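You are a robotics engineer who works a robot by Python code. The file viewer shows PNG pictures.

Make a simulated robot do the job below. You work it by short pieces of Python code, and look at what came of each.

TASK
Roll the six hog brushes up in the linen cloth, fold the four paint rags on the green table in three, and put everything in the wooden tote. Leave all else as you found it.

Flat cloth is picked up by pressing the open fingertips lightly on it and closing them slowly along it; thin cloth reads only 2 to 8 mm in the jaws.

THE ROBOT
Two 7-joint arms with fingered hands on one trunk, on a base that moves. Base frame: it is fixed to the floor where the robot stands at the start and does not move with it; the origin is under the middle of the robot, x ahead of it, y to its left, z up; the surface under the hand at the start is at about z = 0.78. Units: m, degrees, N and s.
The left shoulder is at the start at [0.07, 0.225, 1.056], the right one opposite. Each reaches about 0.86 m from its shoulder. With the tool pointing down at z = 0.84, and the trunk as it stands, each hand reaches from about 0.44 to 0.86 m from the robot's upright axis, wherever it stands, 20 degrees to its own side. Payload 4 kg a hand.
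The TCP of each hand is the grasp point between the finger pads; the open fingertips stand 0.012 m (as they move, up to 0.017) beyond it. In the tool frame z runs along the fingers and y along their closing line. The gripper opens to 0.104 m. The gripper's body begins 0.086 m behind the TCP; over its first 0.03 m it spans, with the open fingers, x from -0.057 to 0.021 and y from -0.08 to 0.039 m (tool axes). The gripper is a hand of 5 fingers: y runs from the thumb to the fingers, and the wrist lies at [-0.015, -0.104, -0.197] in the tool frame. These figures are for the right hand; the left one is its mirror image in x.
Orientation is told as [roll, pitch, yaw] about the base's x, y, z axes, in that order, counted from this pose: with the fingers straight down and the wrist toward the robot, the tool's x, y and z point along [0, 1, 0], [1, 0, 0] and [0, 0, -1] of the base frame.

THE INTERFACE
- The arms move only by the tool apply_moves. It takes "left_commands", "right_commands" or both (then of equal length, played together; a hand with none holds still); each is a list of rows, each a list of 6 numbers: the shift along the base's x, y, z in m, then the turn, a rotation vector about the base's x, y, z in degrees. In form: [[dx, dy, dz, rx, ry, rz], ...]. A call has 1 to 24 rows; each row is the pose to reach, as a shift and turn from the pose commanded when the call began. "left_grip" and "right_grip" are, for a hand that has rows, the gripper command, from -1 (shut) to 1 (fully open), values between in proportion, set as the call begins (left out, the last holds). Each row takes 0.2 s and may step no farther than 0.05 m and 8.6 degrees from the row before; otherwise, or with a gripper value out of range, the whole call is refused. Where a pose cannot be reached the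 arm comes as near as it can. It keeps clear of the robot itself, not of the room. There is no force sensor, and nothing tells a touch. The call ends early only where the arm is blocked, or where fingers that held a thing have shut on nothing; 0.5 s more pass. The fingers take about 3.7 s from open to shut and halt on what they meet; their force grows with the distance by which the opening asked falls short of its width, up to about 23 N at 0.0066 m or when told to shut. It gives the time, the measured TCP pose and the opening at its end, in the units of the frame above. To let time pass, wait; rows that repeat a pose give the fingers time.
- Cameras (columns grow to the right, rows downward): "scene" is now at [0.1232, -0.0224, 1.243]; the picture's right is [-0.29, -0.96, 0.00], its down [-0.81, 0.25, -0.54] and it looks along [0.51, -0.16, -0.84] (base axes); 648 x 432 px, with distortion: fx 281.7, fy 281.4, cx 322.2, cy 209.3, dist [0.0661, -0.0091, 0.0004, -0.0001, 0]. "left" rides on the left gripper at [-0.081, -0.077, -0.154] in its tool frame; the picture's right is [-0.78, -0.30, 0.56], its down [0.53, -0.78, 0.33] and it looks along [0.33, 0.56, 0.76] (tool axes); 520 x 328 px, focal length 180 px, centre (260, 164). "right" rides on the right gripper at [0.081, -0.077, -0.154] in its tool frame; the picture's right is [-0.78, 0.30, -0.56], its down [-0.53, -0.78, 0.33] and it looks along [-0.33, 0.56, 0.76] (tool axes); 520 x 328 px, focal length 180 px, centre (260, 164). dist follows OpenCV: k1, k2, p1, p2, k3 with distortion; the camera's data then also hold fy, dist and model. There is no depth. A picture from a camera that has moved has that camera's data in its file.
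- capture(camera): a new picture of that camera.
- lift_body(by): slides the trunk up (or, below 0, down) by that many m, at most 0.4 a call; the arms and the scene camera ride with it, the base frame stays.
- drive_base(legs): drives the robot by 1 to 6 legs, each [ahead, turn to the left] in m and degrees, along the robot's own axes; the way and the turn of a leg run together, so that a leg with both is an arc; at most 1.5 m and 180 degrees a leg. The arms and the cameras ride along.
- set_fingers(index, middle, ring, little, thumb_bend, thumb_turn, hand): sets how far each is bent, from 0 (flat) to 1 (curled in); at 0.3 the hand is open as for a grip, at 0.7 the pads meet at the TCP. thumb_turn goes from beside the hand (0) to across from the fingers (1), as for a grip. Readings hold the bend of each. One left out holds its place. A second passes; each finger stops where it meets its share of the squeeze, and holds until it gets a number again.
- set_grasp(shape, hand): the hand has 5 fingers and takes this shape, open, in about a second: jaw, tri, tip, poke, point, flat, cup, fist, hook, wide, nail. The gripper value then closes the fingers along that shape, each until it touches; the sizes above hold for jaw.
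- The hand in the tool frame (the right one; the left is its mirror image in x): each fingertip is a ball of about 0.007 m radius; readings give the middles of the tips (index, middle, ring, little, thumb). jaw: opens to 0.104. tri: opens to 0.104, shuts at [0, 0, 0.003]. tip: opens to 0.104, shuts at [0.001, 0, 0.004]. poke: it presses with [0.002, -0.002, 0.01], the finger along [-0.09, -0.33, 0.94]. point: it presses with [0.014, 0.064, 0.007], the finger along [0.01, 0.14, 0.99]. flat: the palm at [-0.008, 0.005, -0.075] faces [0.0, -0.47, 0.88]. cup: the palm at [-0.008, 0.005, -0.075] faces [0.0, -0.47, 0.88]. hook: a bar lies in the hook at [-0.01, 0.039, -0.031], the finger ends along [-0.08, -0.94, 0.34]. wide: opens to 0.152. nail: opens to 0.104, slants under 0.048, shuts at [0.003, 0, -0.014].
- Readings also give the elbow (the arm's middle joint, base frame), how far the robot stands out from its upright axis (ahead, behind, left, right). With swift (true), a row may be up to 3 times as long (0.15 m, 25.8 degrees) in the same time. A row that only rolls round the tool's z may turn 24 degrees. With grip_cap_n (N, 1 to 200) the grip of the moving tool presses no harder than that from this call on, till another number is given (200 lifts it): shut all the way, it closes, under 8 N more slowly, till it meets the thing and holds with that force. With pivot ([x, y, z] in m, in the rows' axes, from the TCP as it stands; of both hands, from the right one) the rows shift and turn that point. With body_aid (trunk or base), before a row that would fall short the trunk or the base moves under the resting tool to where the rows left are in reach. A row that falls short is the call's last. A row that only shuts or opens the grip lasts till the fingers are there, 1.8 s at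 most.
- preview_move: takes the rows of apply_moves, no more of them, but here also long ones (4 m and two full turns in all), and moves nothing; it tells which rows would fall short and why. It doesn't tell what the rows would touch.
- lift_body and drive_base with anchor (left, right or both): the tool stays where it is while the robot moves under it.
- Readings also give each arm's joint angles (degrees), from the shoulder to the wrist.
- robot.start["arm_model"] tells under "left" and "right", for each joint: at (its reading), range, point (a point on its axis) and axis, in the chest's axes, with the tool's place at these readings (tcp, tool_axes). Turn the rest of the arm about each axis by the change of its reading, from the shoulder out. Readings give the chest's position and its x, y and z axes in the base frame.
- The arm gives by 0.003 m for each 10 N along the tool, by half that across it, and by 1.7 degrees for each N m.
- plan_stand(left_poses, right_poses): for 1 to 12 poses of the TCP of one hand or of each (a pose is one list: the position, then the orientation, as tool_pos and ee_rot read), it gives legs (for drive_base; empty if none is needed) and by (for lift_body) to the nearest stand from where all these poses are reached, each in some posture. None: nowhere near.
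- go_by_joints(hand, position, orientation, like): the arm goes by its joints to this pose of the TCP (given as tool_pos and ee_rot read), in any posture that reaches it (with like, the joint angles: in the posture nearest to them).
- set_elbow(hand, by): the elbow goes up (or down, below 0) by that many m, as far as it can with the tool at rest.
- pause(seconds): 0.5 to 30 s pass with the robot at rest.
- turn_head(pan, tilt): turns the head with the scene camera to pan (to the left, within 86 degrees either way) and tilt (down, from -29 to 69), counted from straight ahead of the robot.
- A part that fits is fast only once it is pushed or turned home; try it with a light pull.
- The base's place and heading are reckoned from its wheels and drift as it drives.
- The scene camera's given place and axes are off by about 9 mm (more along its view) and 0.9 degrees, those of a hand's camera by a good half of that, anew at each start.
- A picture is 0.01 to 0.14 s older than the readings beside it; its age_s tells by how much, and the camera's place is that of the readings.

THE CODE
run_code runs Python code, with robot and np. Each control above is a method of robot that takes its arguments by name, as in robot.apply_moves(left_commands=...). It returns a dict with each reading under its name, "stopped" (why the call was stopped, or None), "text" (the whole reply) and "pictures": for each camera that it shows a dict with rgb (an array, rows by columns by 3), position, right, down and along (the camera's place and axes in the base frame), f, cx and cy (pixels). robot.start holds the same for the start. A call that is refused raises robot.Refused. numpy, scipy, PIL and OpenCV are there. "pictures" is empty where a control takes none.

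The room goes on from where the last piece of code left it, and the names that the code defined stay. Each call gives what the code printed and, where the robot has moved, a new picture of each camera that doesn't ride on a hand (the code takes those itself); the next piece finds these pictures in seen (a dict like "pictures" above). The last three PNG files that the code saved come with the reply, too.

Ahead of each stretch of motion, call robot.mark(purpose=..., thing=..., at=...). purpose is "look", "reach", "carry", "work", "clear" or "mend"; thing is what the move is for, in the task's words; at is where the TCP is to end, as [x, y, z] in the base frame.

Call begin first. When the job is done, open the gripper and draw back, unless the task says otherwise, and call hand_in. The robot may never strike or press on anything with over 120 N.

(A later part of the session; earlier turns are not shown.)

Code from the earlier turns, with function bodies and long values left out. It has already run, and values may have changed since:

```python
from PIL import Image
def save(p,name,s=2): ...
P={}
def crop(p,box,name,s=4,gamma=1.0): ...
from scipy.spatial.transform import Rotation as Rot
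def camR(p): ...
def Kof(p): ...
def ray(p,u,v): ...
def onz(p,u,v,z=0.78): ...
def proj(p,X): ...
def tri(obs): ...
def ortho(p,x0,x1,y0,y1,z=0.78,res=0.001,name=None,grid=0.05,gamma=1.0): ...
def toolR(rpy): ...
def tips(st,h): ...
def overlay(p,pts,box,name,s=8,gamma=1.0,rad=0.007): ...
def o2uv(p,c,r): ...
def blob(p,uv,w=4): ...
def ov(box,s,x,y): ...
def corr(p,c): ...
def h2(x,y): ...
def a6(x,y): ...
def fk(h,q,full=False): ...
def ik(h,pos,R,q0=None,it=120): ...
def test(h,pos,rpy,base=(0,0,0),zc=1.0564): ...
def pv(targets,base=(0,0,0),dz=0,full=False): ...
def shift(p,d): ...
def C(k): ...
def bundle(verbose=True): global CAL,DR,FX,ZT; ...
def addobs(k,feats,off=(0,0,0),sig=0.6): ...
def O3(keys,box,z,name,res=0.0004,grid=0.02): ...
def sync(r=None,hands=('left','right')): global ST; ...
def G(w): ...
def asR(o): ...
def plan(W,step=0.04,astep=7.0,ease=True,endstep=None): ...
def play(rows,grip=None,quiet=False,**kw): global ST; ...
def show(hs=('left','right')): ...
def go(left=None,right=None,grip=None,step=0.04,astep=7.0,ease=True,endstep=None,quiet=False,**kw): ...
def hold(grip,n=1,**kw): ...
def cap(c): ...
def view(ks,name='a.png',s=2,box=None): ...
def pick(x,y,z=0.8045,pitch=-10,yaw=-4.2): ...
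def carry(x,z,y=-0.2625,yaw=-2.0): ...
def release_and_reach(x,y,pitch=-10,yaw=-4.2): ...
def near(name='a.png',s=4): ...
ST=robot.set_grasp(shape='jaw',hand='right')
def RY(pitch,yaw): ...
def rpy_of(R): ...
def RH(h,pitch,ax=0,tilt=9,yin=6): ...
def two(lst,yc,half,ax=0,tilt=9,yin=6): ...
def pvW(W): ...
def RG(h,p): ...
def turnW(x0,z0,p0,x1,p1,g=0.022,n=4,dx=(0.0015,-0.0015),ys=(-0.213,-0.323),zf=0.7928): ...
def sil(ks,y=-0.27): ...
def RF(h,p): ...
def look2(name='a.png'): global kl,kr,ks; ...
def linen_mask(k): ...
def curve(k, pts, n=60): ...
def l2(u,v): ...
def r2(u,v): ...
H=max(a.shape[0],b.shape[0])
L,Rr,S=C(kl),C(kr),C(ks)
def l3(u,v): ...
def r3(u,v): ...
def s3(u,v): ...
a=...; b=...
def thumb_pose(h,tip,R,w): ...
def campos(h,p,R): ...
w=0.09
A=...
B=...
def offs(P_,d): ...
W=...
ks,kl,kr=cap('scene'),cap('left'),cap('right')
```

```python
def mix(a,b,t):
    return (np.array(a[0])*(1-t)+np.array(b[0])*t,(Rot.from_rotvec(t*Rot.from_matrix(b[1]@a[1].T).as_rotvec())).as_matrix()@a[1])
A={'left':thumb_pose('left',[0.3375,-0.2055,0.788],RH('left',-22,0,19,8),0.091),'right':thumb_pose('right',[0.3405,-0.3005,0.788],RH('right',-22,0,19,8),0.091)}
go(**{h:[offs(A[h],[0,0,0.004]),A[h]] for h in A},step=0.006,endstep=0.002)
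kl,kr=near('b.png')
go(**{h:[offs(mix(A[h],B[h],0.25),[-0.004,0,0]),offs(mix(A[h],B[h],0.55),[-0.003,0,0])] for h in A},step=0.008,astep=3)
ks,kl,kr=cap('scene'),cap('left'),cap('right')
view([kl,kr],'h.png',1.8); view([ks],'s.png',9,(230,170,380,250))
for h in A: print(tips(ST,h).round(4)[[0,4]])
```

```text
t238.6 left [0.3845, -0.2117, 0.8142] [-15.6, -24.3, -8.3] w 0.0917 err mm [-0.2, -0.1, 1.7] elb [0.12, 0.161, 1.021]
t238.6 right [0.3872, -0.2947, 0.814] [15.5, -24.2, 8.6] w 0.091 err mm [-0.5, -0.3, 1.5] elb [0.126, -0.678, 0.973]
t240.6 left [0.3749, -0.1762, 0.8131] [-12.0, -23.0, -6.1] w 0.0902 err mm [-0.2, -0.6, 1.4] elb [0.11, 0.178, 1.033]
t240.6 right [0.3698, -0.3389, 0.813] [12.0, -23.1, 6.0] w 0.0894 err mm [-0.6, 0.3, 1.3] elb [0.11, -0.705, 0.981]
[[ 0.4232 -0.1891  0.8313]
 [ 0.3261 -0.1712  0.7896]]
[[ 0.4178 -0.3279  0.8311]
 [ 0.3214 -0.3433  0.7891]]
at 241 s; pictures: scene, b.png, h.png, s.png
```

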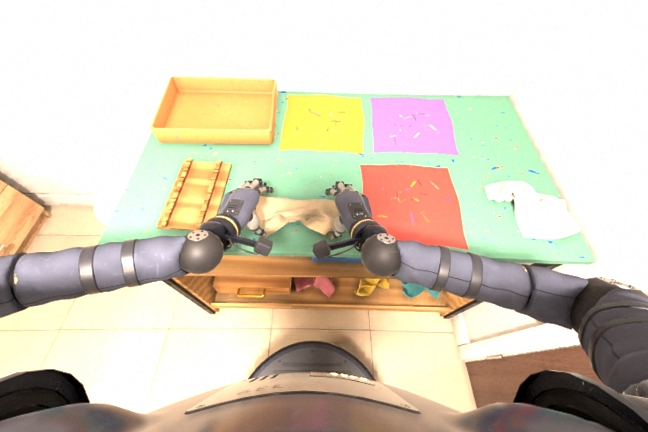

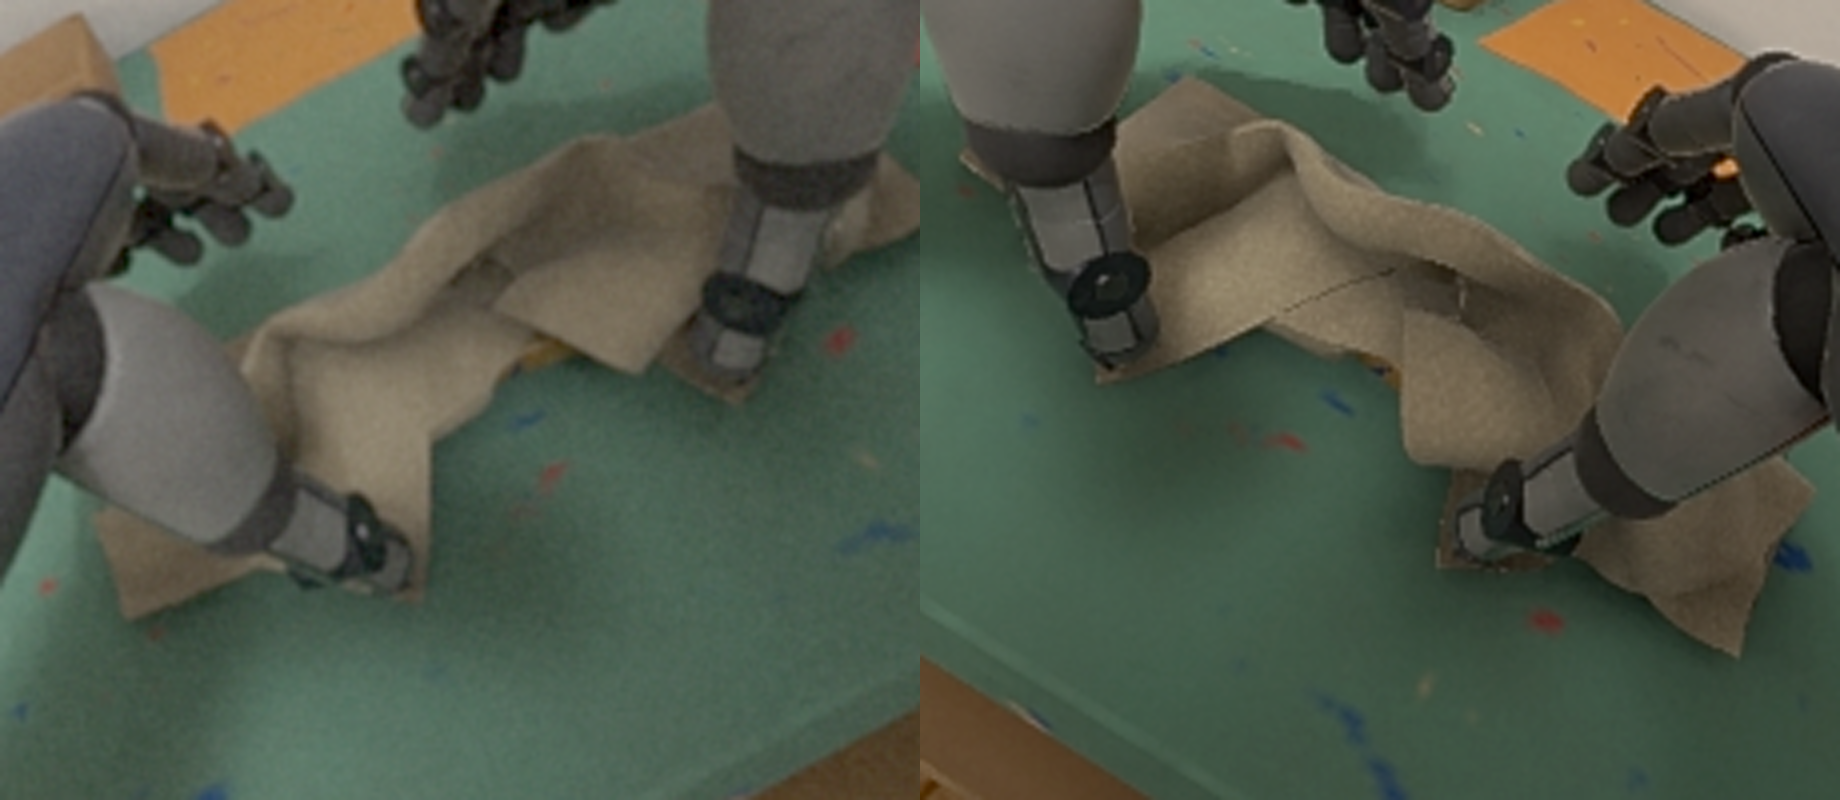

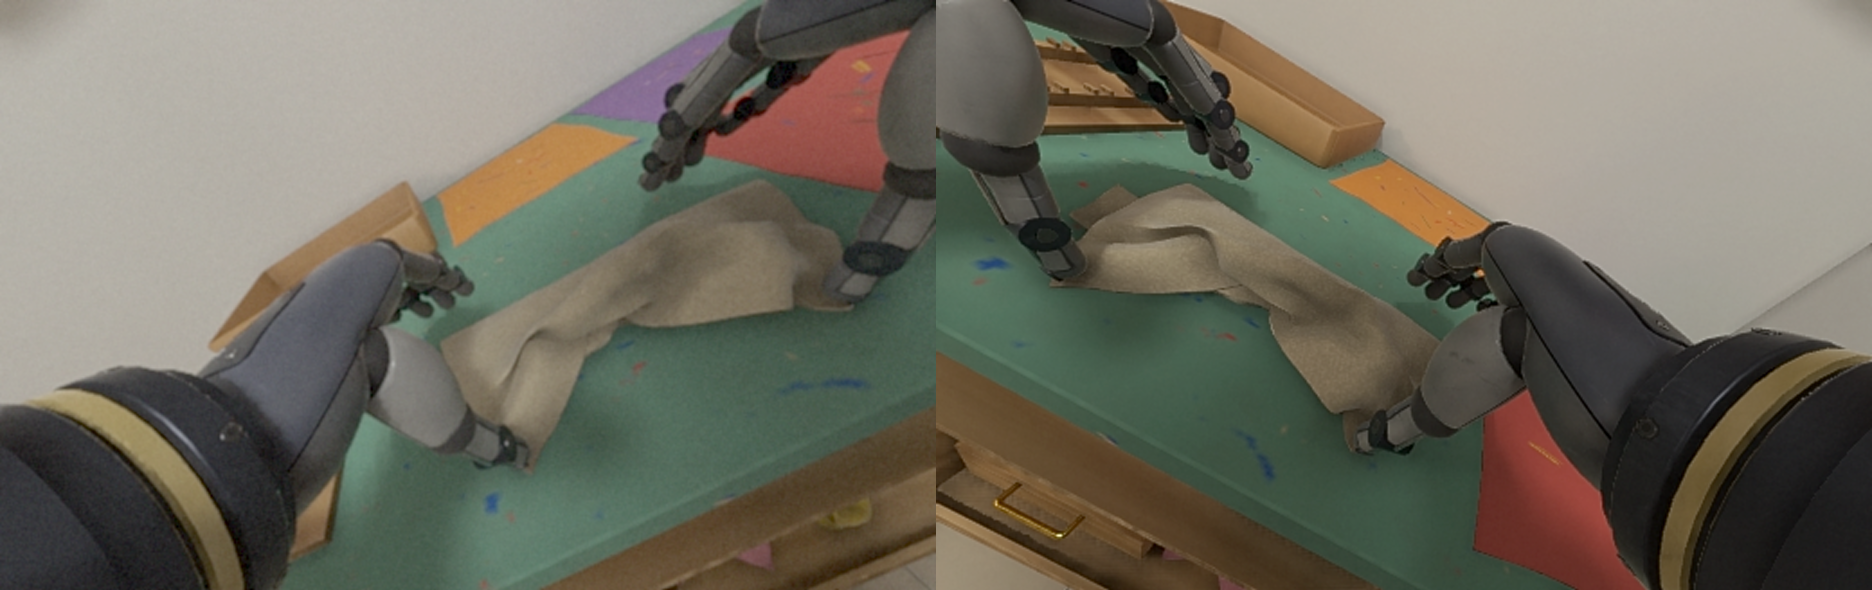

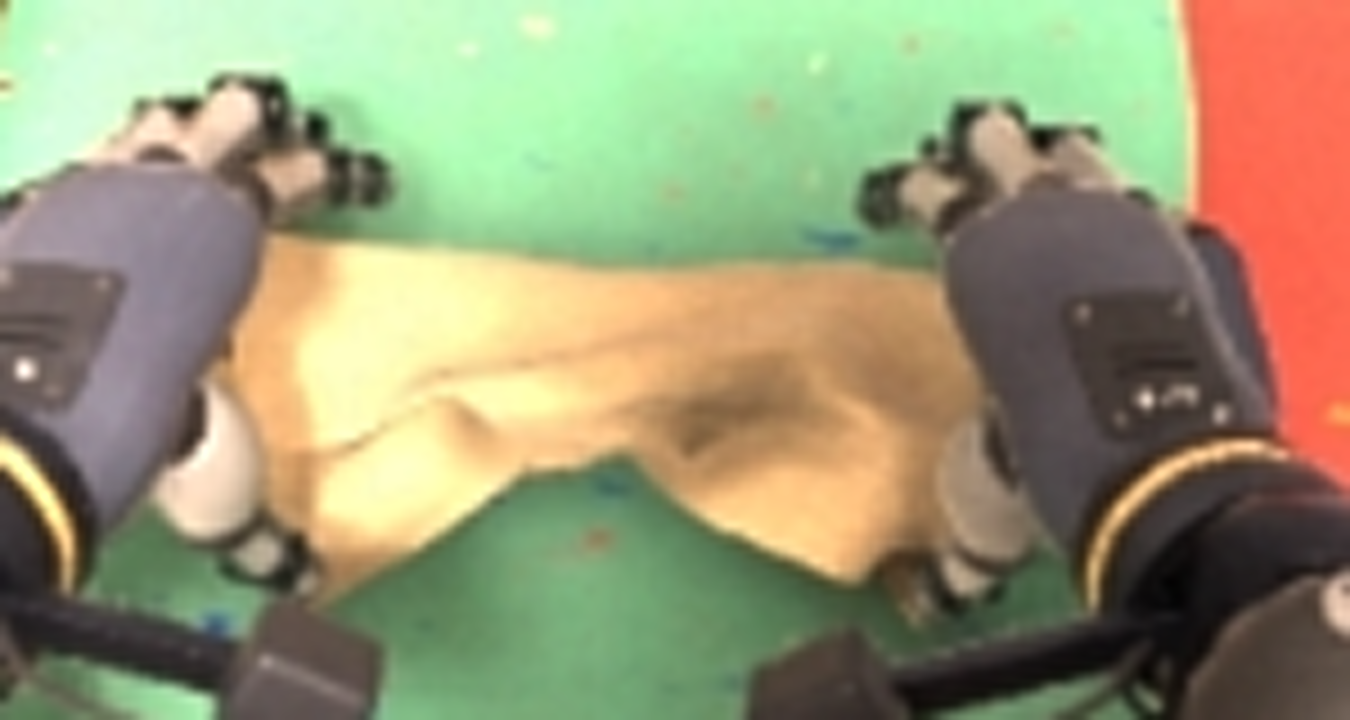

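```python
go(**{h:[offs(mix(A[h],B[h],0.8),[-0.003,0,0]),offs(mix(A[h],B[h],0.95),[-0.002,0,0])] for h in A},step=0.006,astep=3)
ks,kl,kr=cap('scene'),cap('left'),cap('right')
view([kl,kr],'h.png',1.8); view([ks],'s.png',9,(230,170,380,250))
for h in A: print(tips(ST,h).round(4)[[0,4]])
```

```text
t242.7 left [0.3712, -0.15, 0.8127] [-9.0, -22.8, -4.1] w 0.0923 err mm [-0.1, -0.6, 1.7] elb [0.101, 0.187, 1.038]
t242.7 right [0.3614, -0.3718, 0.8126] [9.0, -22.5, 4.1] w 0.0922 err mm [0.4, -0.0, 1.6] elb [0.096, -0.722, 0.987]
[[ 0.4202 -0.1611  0.8304]
 [ 0.3242 -0.147   0.7882]]
[[ 0.4101 -0.3625  0.8299]
 [ 0.3147 -0.3748  0.7891]]
at 243 s; pictures: scene, h.png, s.png
```

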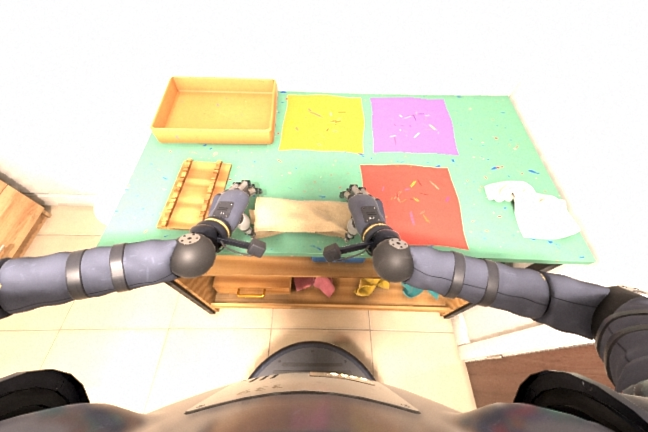

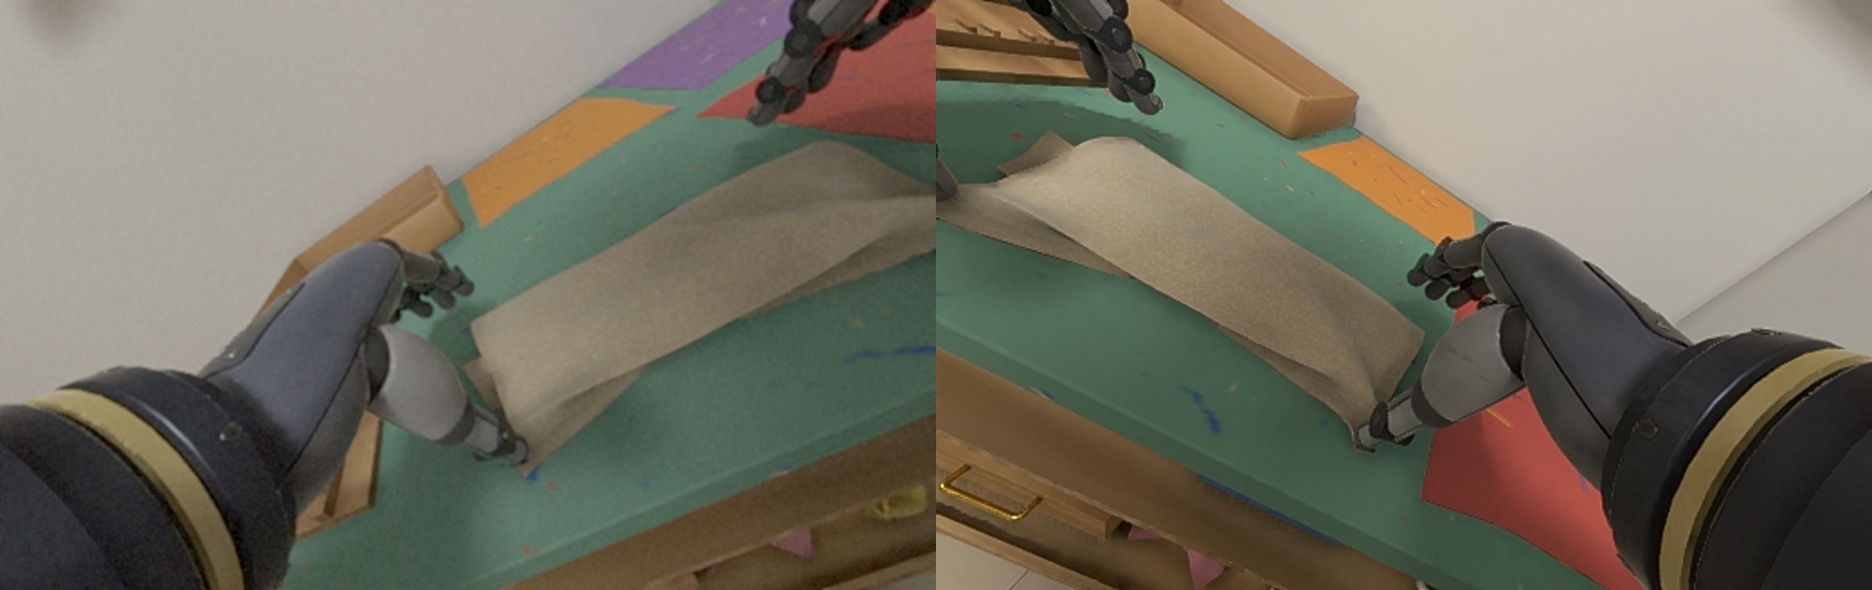

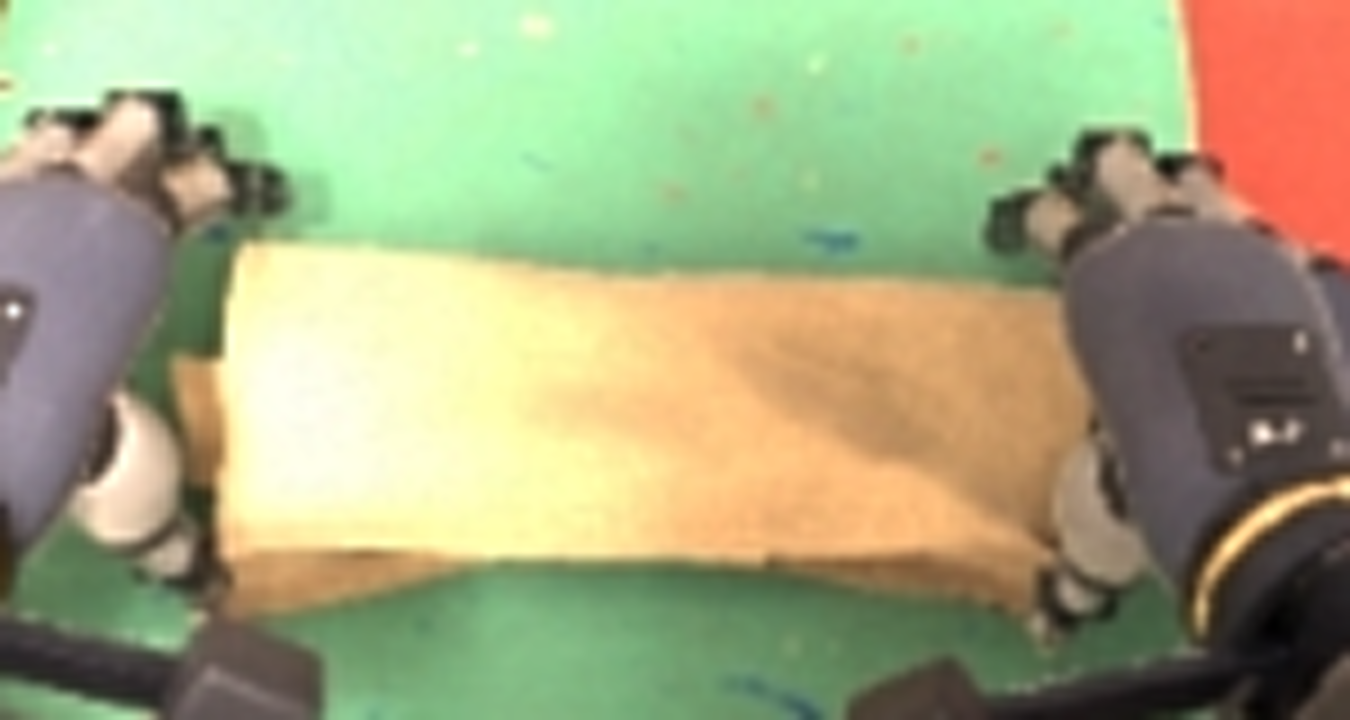

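```python
robot.mark(purpose='work',thing='linen cloth rolled round the hog brushes',at=[0.39,-0.372,0.792])
w=0.092
def TP(h,x,y,pitch,tilt,yin,z=0.7885,w=0.092): return thumb_pose(h,[x,y,z],RH(h,pitch,0,tilt,yin),w)
W={'left':[TP('left',0.337,-0.148,-14,7,1),TP('left',0.345,-0.150,-5,4,-2),TP('left',0.347,-0.151,0.5,3,-3)],
   'right':[TP('right',0.328,-0.374,-14,7,1),TP('right',0.335,-0.372,-5,4,-2),TP('right',0.337,-0.371,0.5,3,-3)]}
print(pvW(W))
go(**W,step=0.008,astep=3)
ks,kl,kr=cap('scene'),cap('left'),cap('right')
view([kl,kr],'h.png',1.8); view([ks],'s.png',9,(230,170,380,250))
for h in A: print(tips(ST,h).round(4).tolist())
```

```text
every row is in reach
t245.3 left [0.401, -0.1484, 0.7927] [-3.0, 0.2, 2.9] w 0.0894 err mm [0.1, -0.4, 2.0] elb [0.166, 0.147, 1.049]
t245.3 right [0.391, -0.3737, 0.7934] [3.0, 0.3, -3.0] w 0.0893 err mm [0.1, 0.3, 2.7] elb [0.158, -0.676, 0.996]
[[0.4539, -0.1529, 0.7888], [0.453, -0.1348, 0.7885], [0.453, -0.1188, 0.7917], [0.4505, -0.102, 0.8063], [0.3483, -0.1516, 0.7899]]
[[0.4433, -0.3709, 0.7897], [0.4428, -0.3872, 0.7887], [0.4423, -0.4036, 0.7911], [0.44, -0.4208, 0.8068], [0.3394, -0.3691, 0.7903]]
at 245 s; pictures: scene, h.png, s.png
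```

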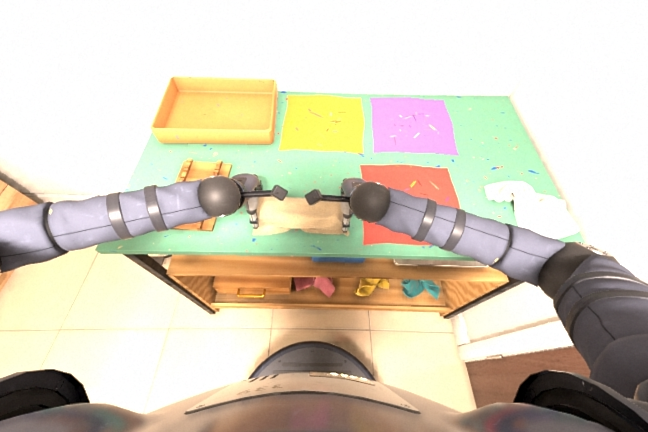

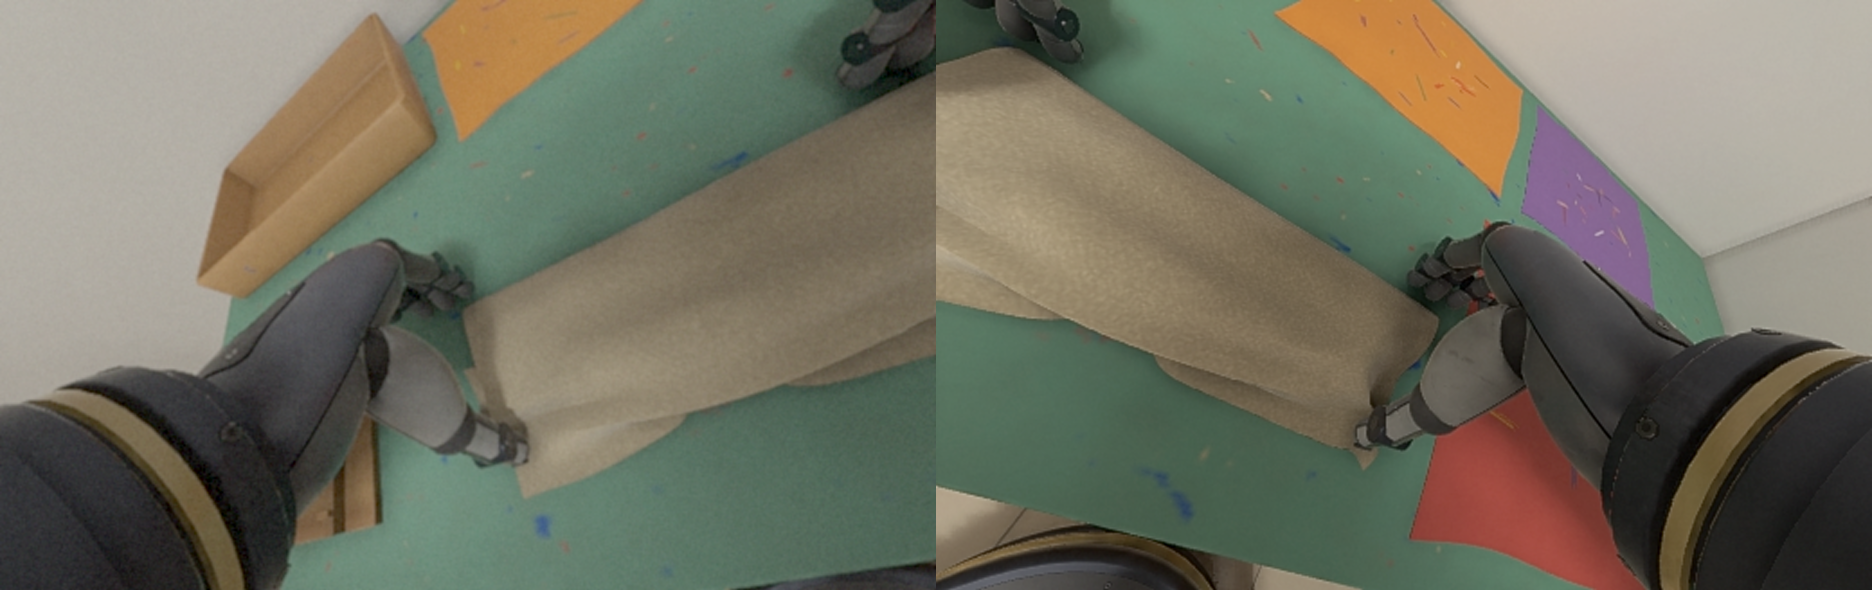

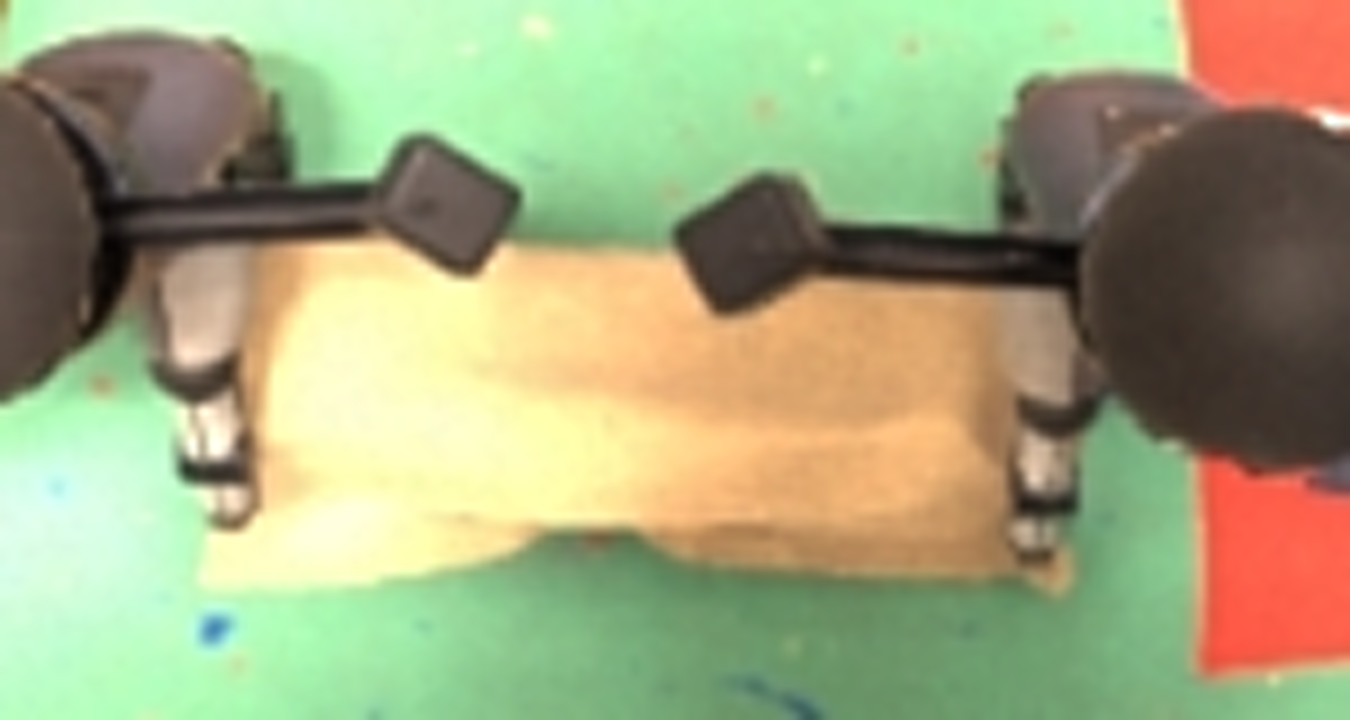

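```python
n=8
rl=np.zeros((n,6)); rl[:,2]=0.0010; rl[:,0]=-0.002*np.arange(1,n+1)/n; rl[:,1]=-0.002*np.arange(1,n+1)/n
rr=np.zeros((n,6)); rr[:,2]=0.0015; rr[:,0]=-0.002*np.arange(1,n+1)/n; rr[:,1]=0.002*np.arange(1,n+1)/n
play({'left':rl,'right':rr},{'left':G(0.03),'right':G(0.03)},grip_cap_n=5)
ks,kl,kr=cap('scene'),cap('left'),cap('right')
view([kl,kr],'h.png',1.8); view([ks],'s.png',9,(230,170,380,250))
for h in A: print(tips(ST,h).round(4).tolist())
```

```text
t247.4 left [0.399, -0.15, 0.7921] [-2.9, 0.6, 2.9] w 0.0296 err mm [0.1, 0.0, 0.4] elb [0.166, 0.146, 1.048]
t247.4 right [0.3887, -0.3716, 0.7925] [3.0, 0.6, -3.0] w 0.0283 err mm [-0.2, 0.4, 0.3] elb [0.158, -0.675, 0.995]
[[0.418, -0.1547, 0.789], [0.4212, -0.1383, 0.7878], [0.4148, -0.1225, 0.7902], [0.4146, -0.1055, 0.8011], [0.3809, -0.1508, 0.7902]]
[[0.4073, -0.3661, 0.7898], [0.4081, -0.3835, 0.7883], [0.4024, -0.3999, 0.7897], [0.4045, -0.4156, 0.8023], [0.3685, -0.3711, 0.7903]]
at 248 s; pictures: scene, h.png, s.png
```

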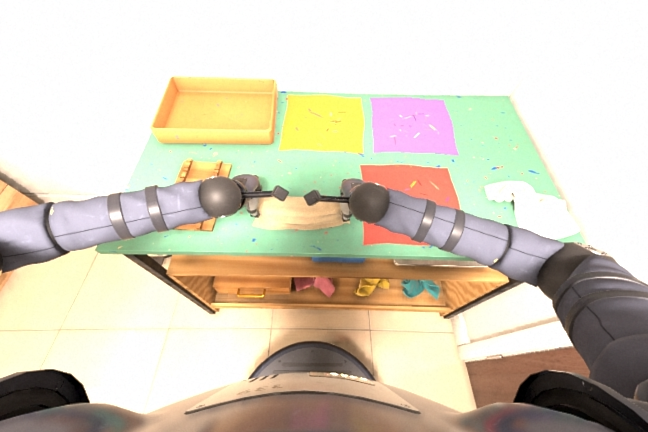

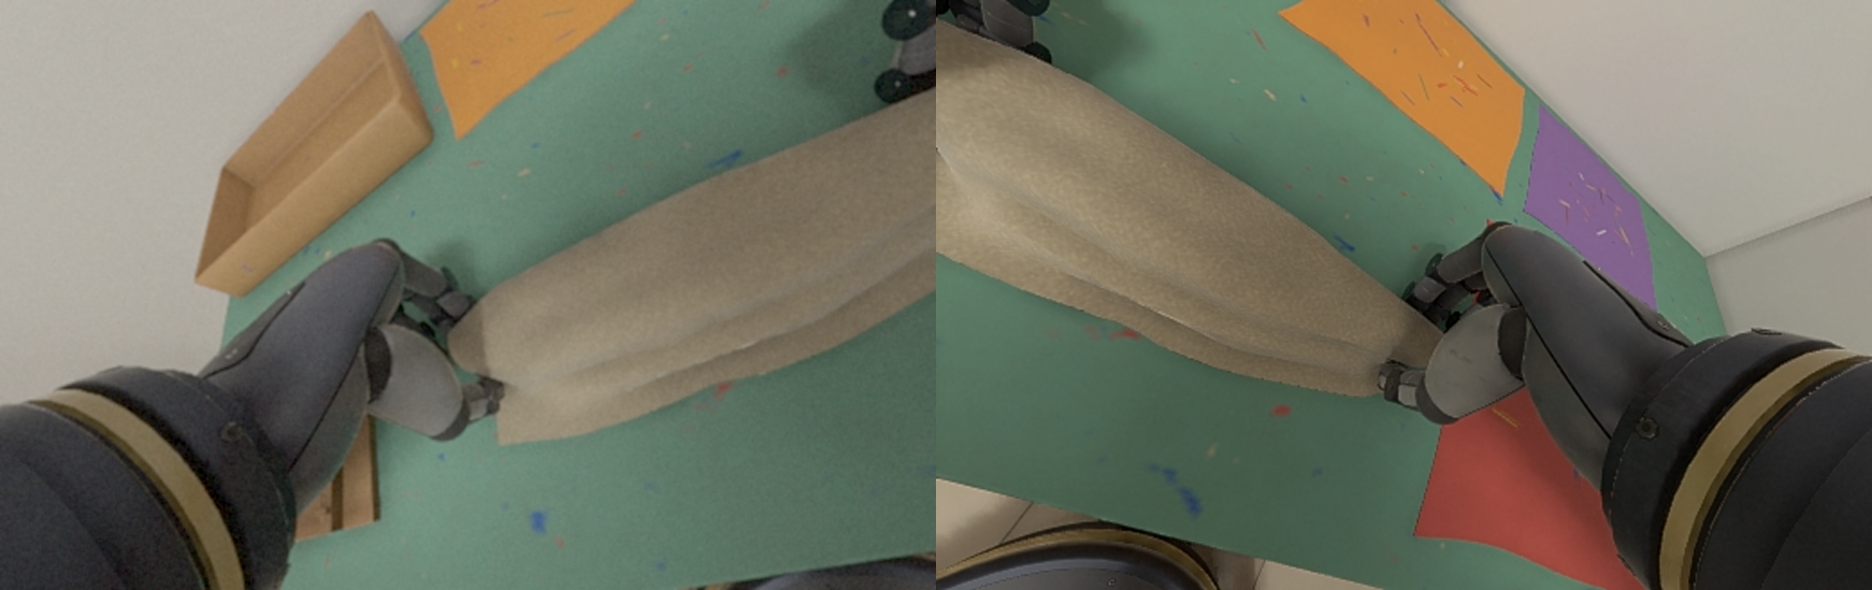

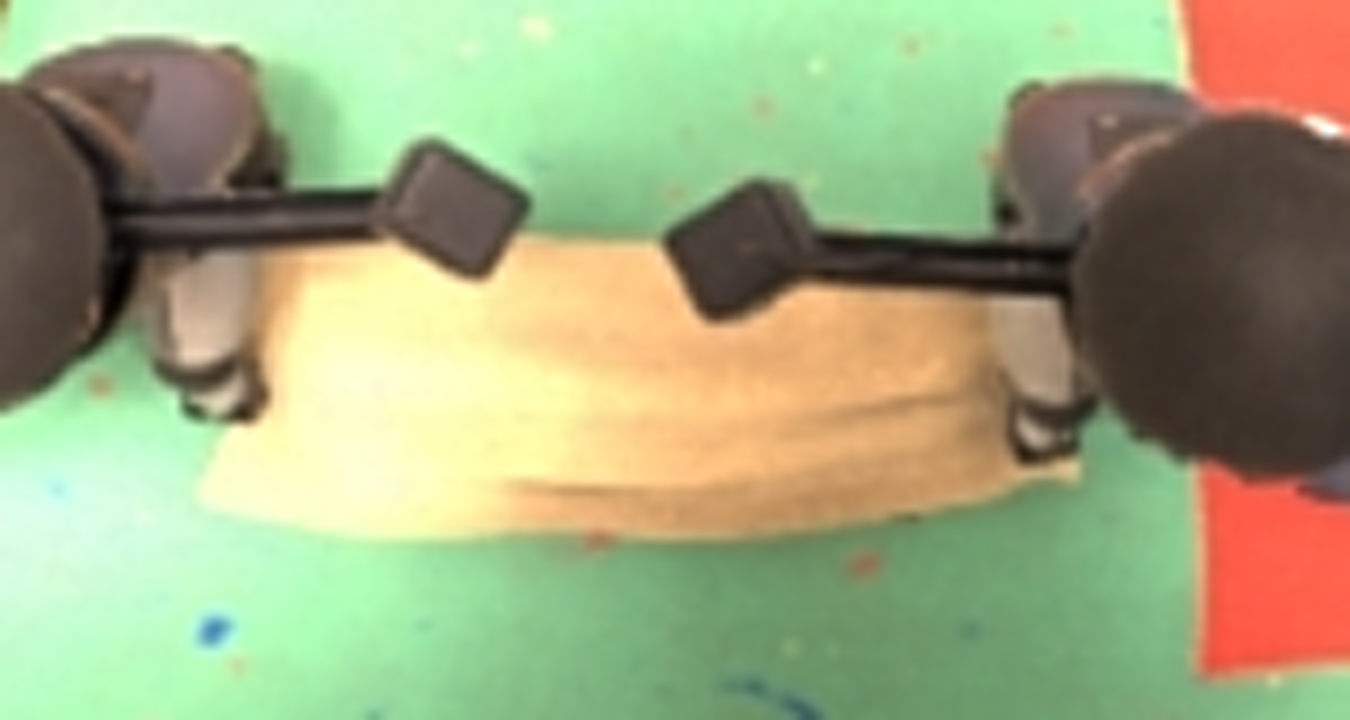

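```python
n=8
rl=np.zeros((n,6)); rl[:,1]=-0.003*np.minimum(1,np.arange(1,n+1)/4)
rr=np.zeros((n,6)); rr[:,1]=0.001*np.minimum(1,np.arange(1,n+1)/4)
play({'left':rl,'right':rr},{'left':-1,'right':-1},grip_cap_n=4)
kl,kr=near('a.png'); ks=cap('scene'); view([ks],'s.png',9,(230,170,380,250))
for h in A: print(tips(ST,h).round(4).tolist())
```

```text
t249.8 left [0.3991, -0.1529, 0.7925] [-3.0, 0.6, 2.9] w 0.0162 err mm [0.2, 0.1, 0.8] elb [0.168, 0.144, 1.047]
t249.8 right [0.3889, -0.371, 0.793] [3.0, 0.5, -3.0] w 0.0189 err mm [-0.0, -0.0, 0.8] elb [0.158, -0.674, 0.995]
[[0.4122, -0.1586, 0.7885], [0.4145, -0.1416, 0.789], [0.4096, -0.1246, 0.7908], [0.4103, -0.1088, 0.802], [0.3848, -0.1538, 0.7918]]
[[0.4041, -0.3656, 0.7894], [0.4031, -0.3828, 0.7891], [0.3985, -0.3985, 0.7915], [0.3986, -0.4151, 0.8024], [0.3731, -0.37, 0.7907]]
at 251 s; pictures: scene, a.png, s.png
```

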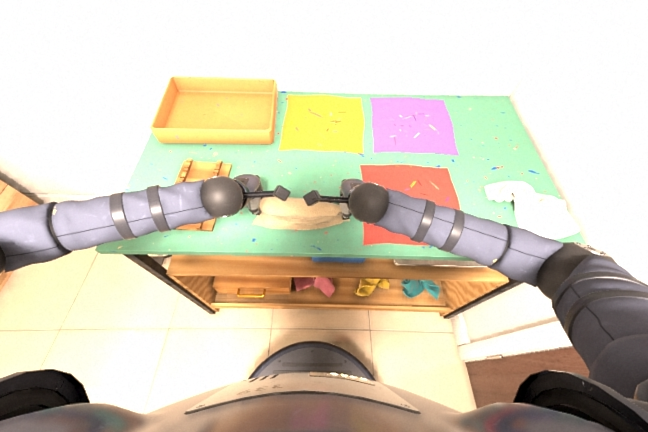

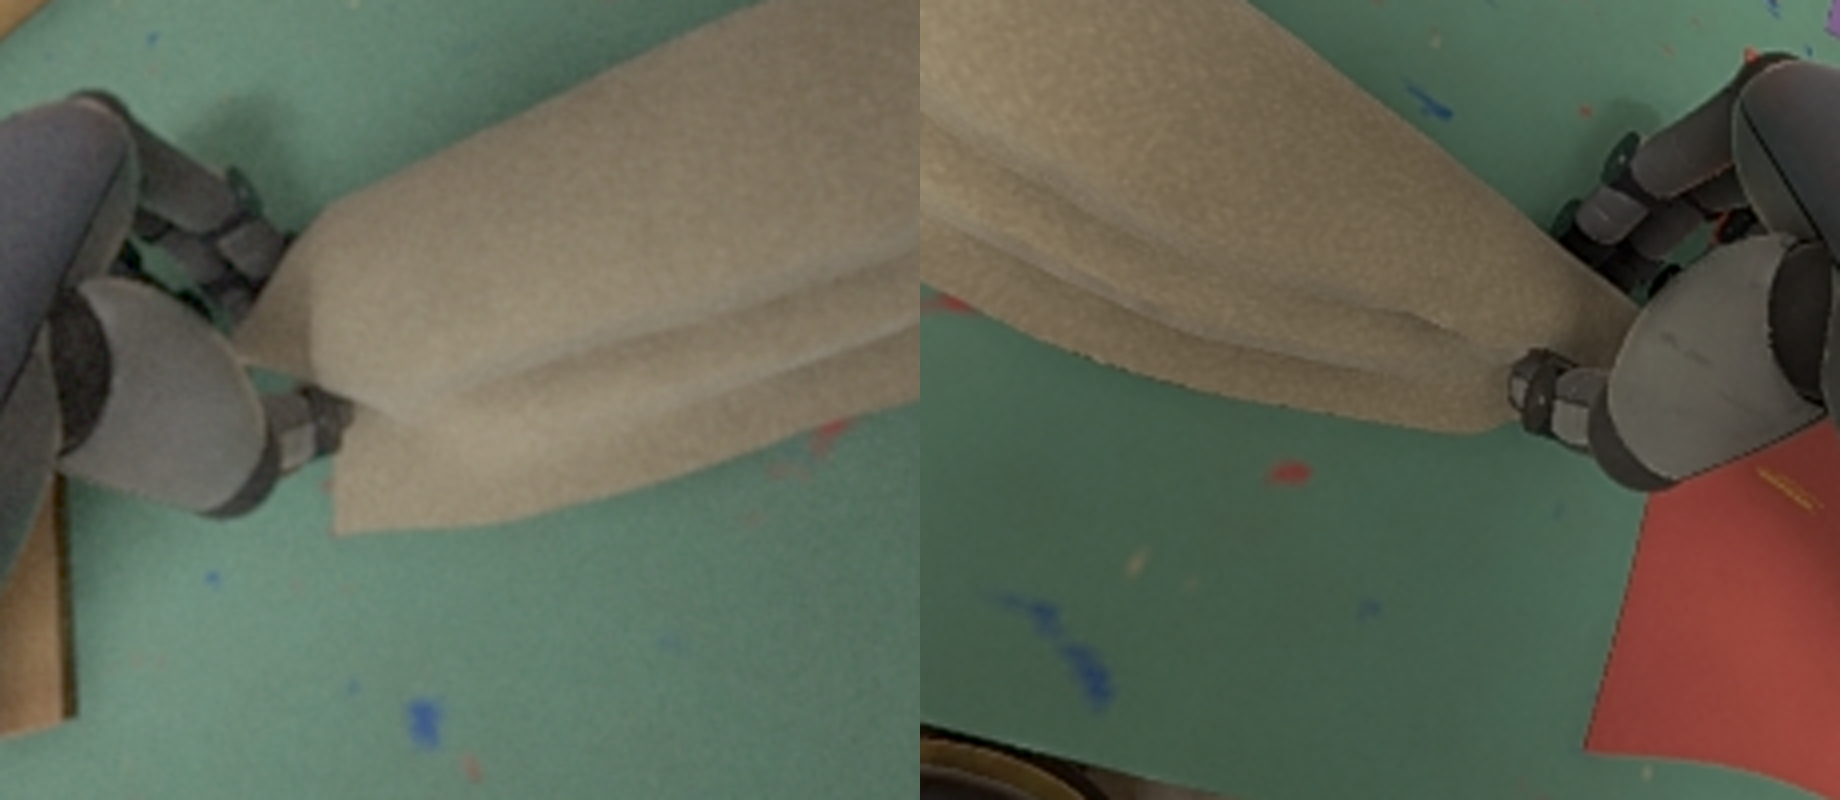

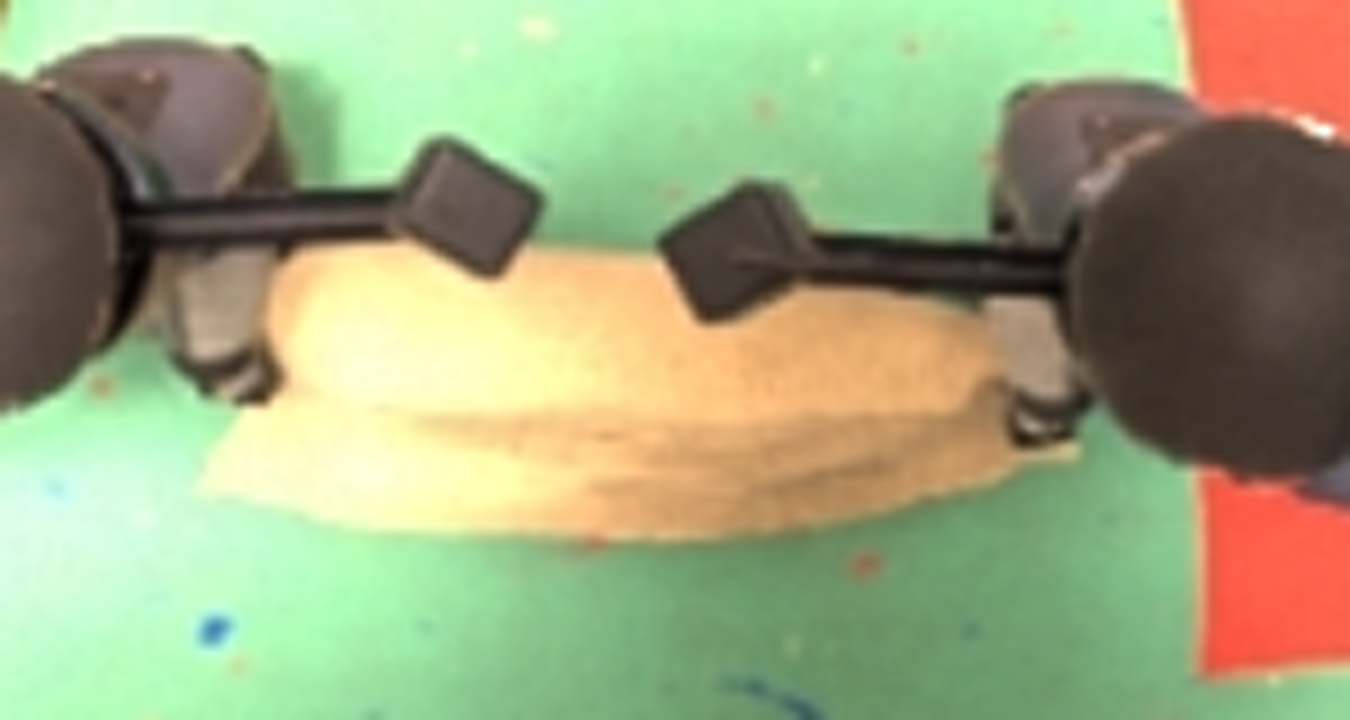

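```python
z=np.array([0.0015,0.002,0.0025,0.003,0.005,0.008,0.012,0.016,0.019])
rw=np.zeros((len(z),6)); rw[:,2]=z
play({'left':rw,'right':rw})
kl,kr=near('a.png'); ks=cap('scene'); view([ks],'s.png',9,(230,170,380,250))
for h in A: print(tips(ST,h).round(4).tolist())
```

```text
t256.9 left [0.3988, -0.1531, 0.8105] [-3.0, 0.7, 2.9] w 0.0104 err mm [-0.1, -0.1, -0.2] elb [0.169, 0.147, 1.053]
t256.9 right [0.3894, -0.3711, 0.811] [3.0, 0.6, -3.0] w 0.0082 err mm [0.5, -0.1, -0.2] elb [0.165, -0.677, 1.003]
[[0.4075, -0.1588, 0.8077], [0.4105, -0.1413, 0.8064], [0.4034, -0.1259, 0.8096], [0.4049, -0.1101, 0.8202], [0.3889, -0.1533, 0.8086]]
[[0.3969, -0.3653, 0.8066], [0.3988, -0.3824, 0.8075], [0.3918, -0.3982, 0.8091], [0.3928, -0.4148, 0.8207], [0.3796, -0.3703, 0.8088]]
at 258 s; pictures: scene, a.png, s.png
```

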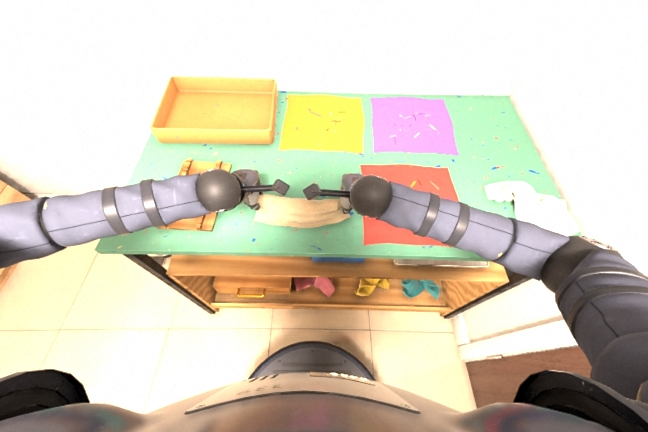

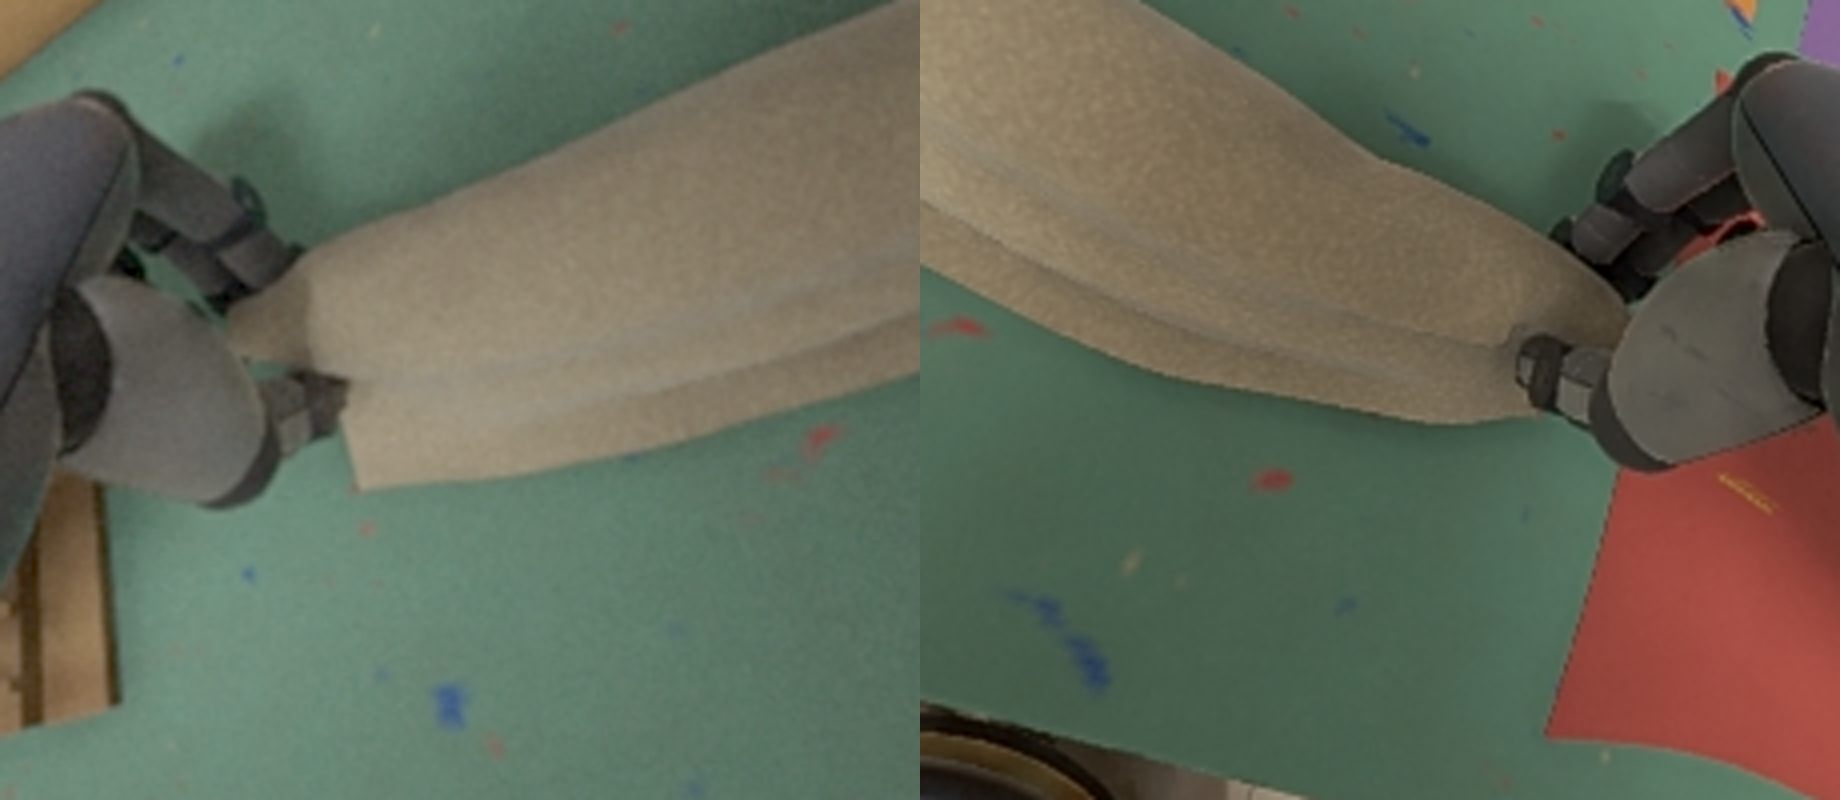

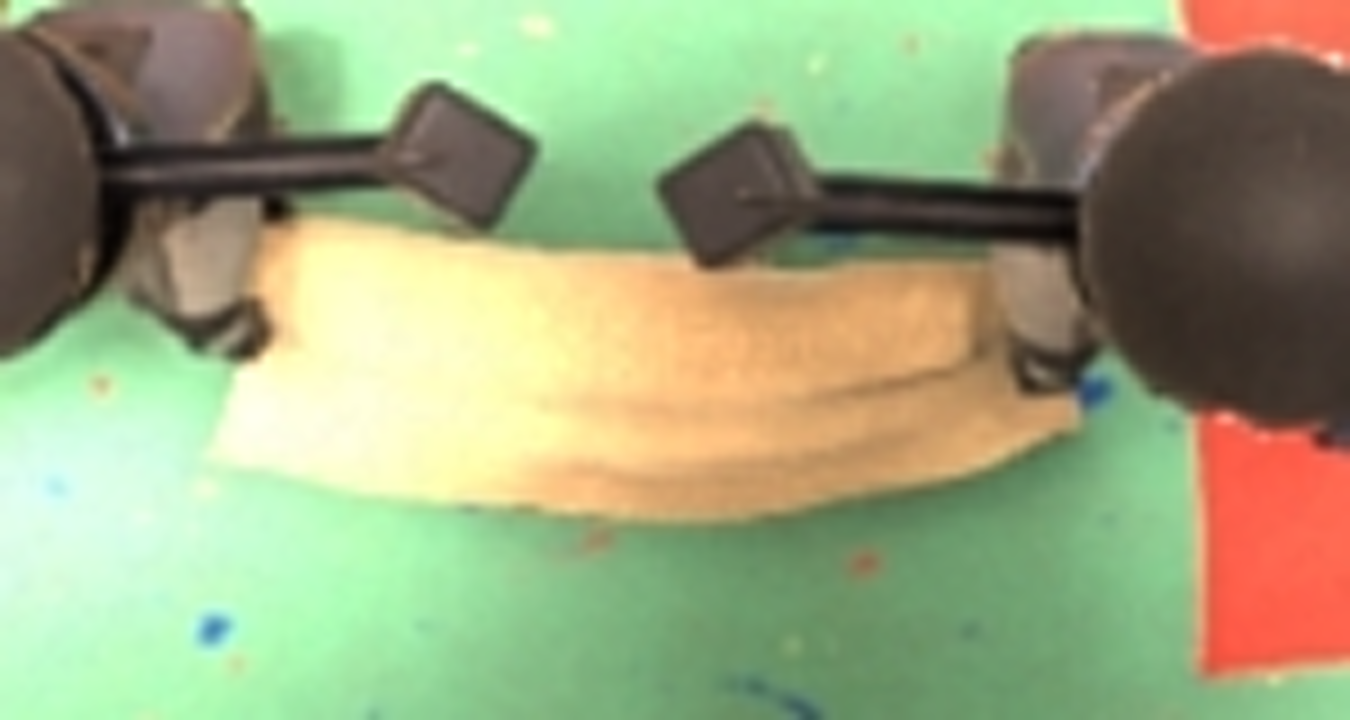

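```python
def EW(lst,yl=-0.153,yr=-0.371,dx=0.005,tilt=3,yin=-3):
    return {'left':[([x+dx,yl,z],RH('left',p,0,tilt,yin)) for x,z,p in lst],'right':[([x-dx,yr,z],RH('right',p,0,tilt,yin)) for x,z,p in lst]}
W=EW([(0.398,0.828,-8),(0.408,0.848,-24)])
print(pvW(EW([(0.398,0.828,-8),(0.408,0.848,-24),(0.42,0.85,-35),(0.42,0.85,-45),(0.36,0.81,-30)])))
go(**W,step=0.007,astep=4)
kl,kr=cap('left'),cap('right'); ks=cap('scene'); view([kl,kr],'h.png',1.8); view([ks],'s.png',9,(230,160,380,250))
for h in A: print(tips(ST,h).round(4).tolist())
```

```text
every row is in reach
t259.7 left [0.413, -0.1528, 0.8474] [-4.5, -23.8, 3.2] w 0.0094 err mm [0.0, 0.2, -0.6] elb [0.143, 0.159, 1.038]
t259.7 right [0.4033, -0.3708, 0.8483] [4.4, -23.7, -3.2] w 0.0014 err mm [0.3, 0.2, 0.3] elb [0.142, -0.69, 0.992]
[[0.422, -0.1585, 0.8485], [0.4253, -0.141, 0.8484], [0.4176, -0.1256, 0.8484], [0.4146, -0.1097, 0.8586], [0.4059, -0.1538, 0.8418]]
[[0.4106, -0.365, 0.8466], [0.4109, -0.3825, 0.8465], [0.4029, -0.3976, 0.8468], [0.4009, -0.4144, 0.8575], [0.3978, -0.3712, 0.8432]]
at 260 s; pictures: scene, h.png, s.png
```

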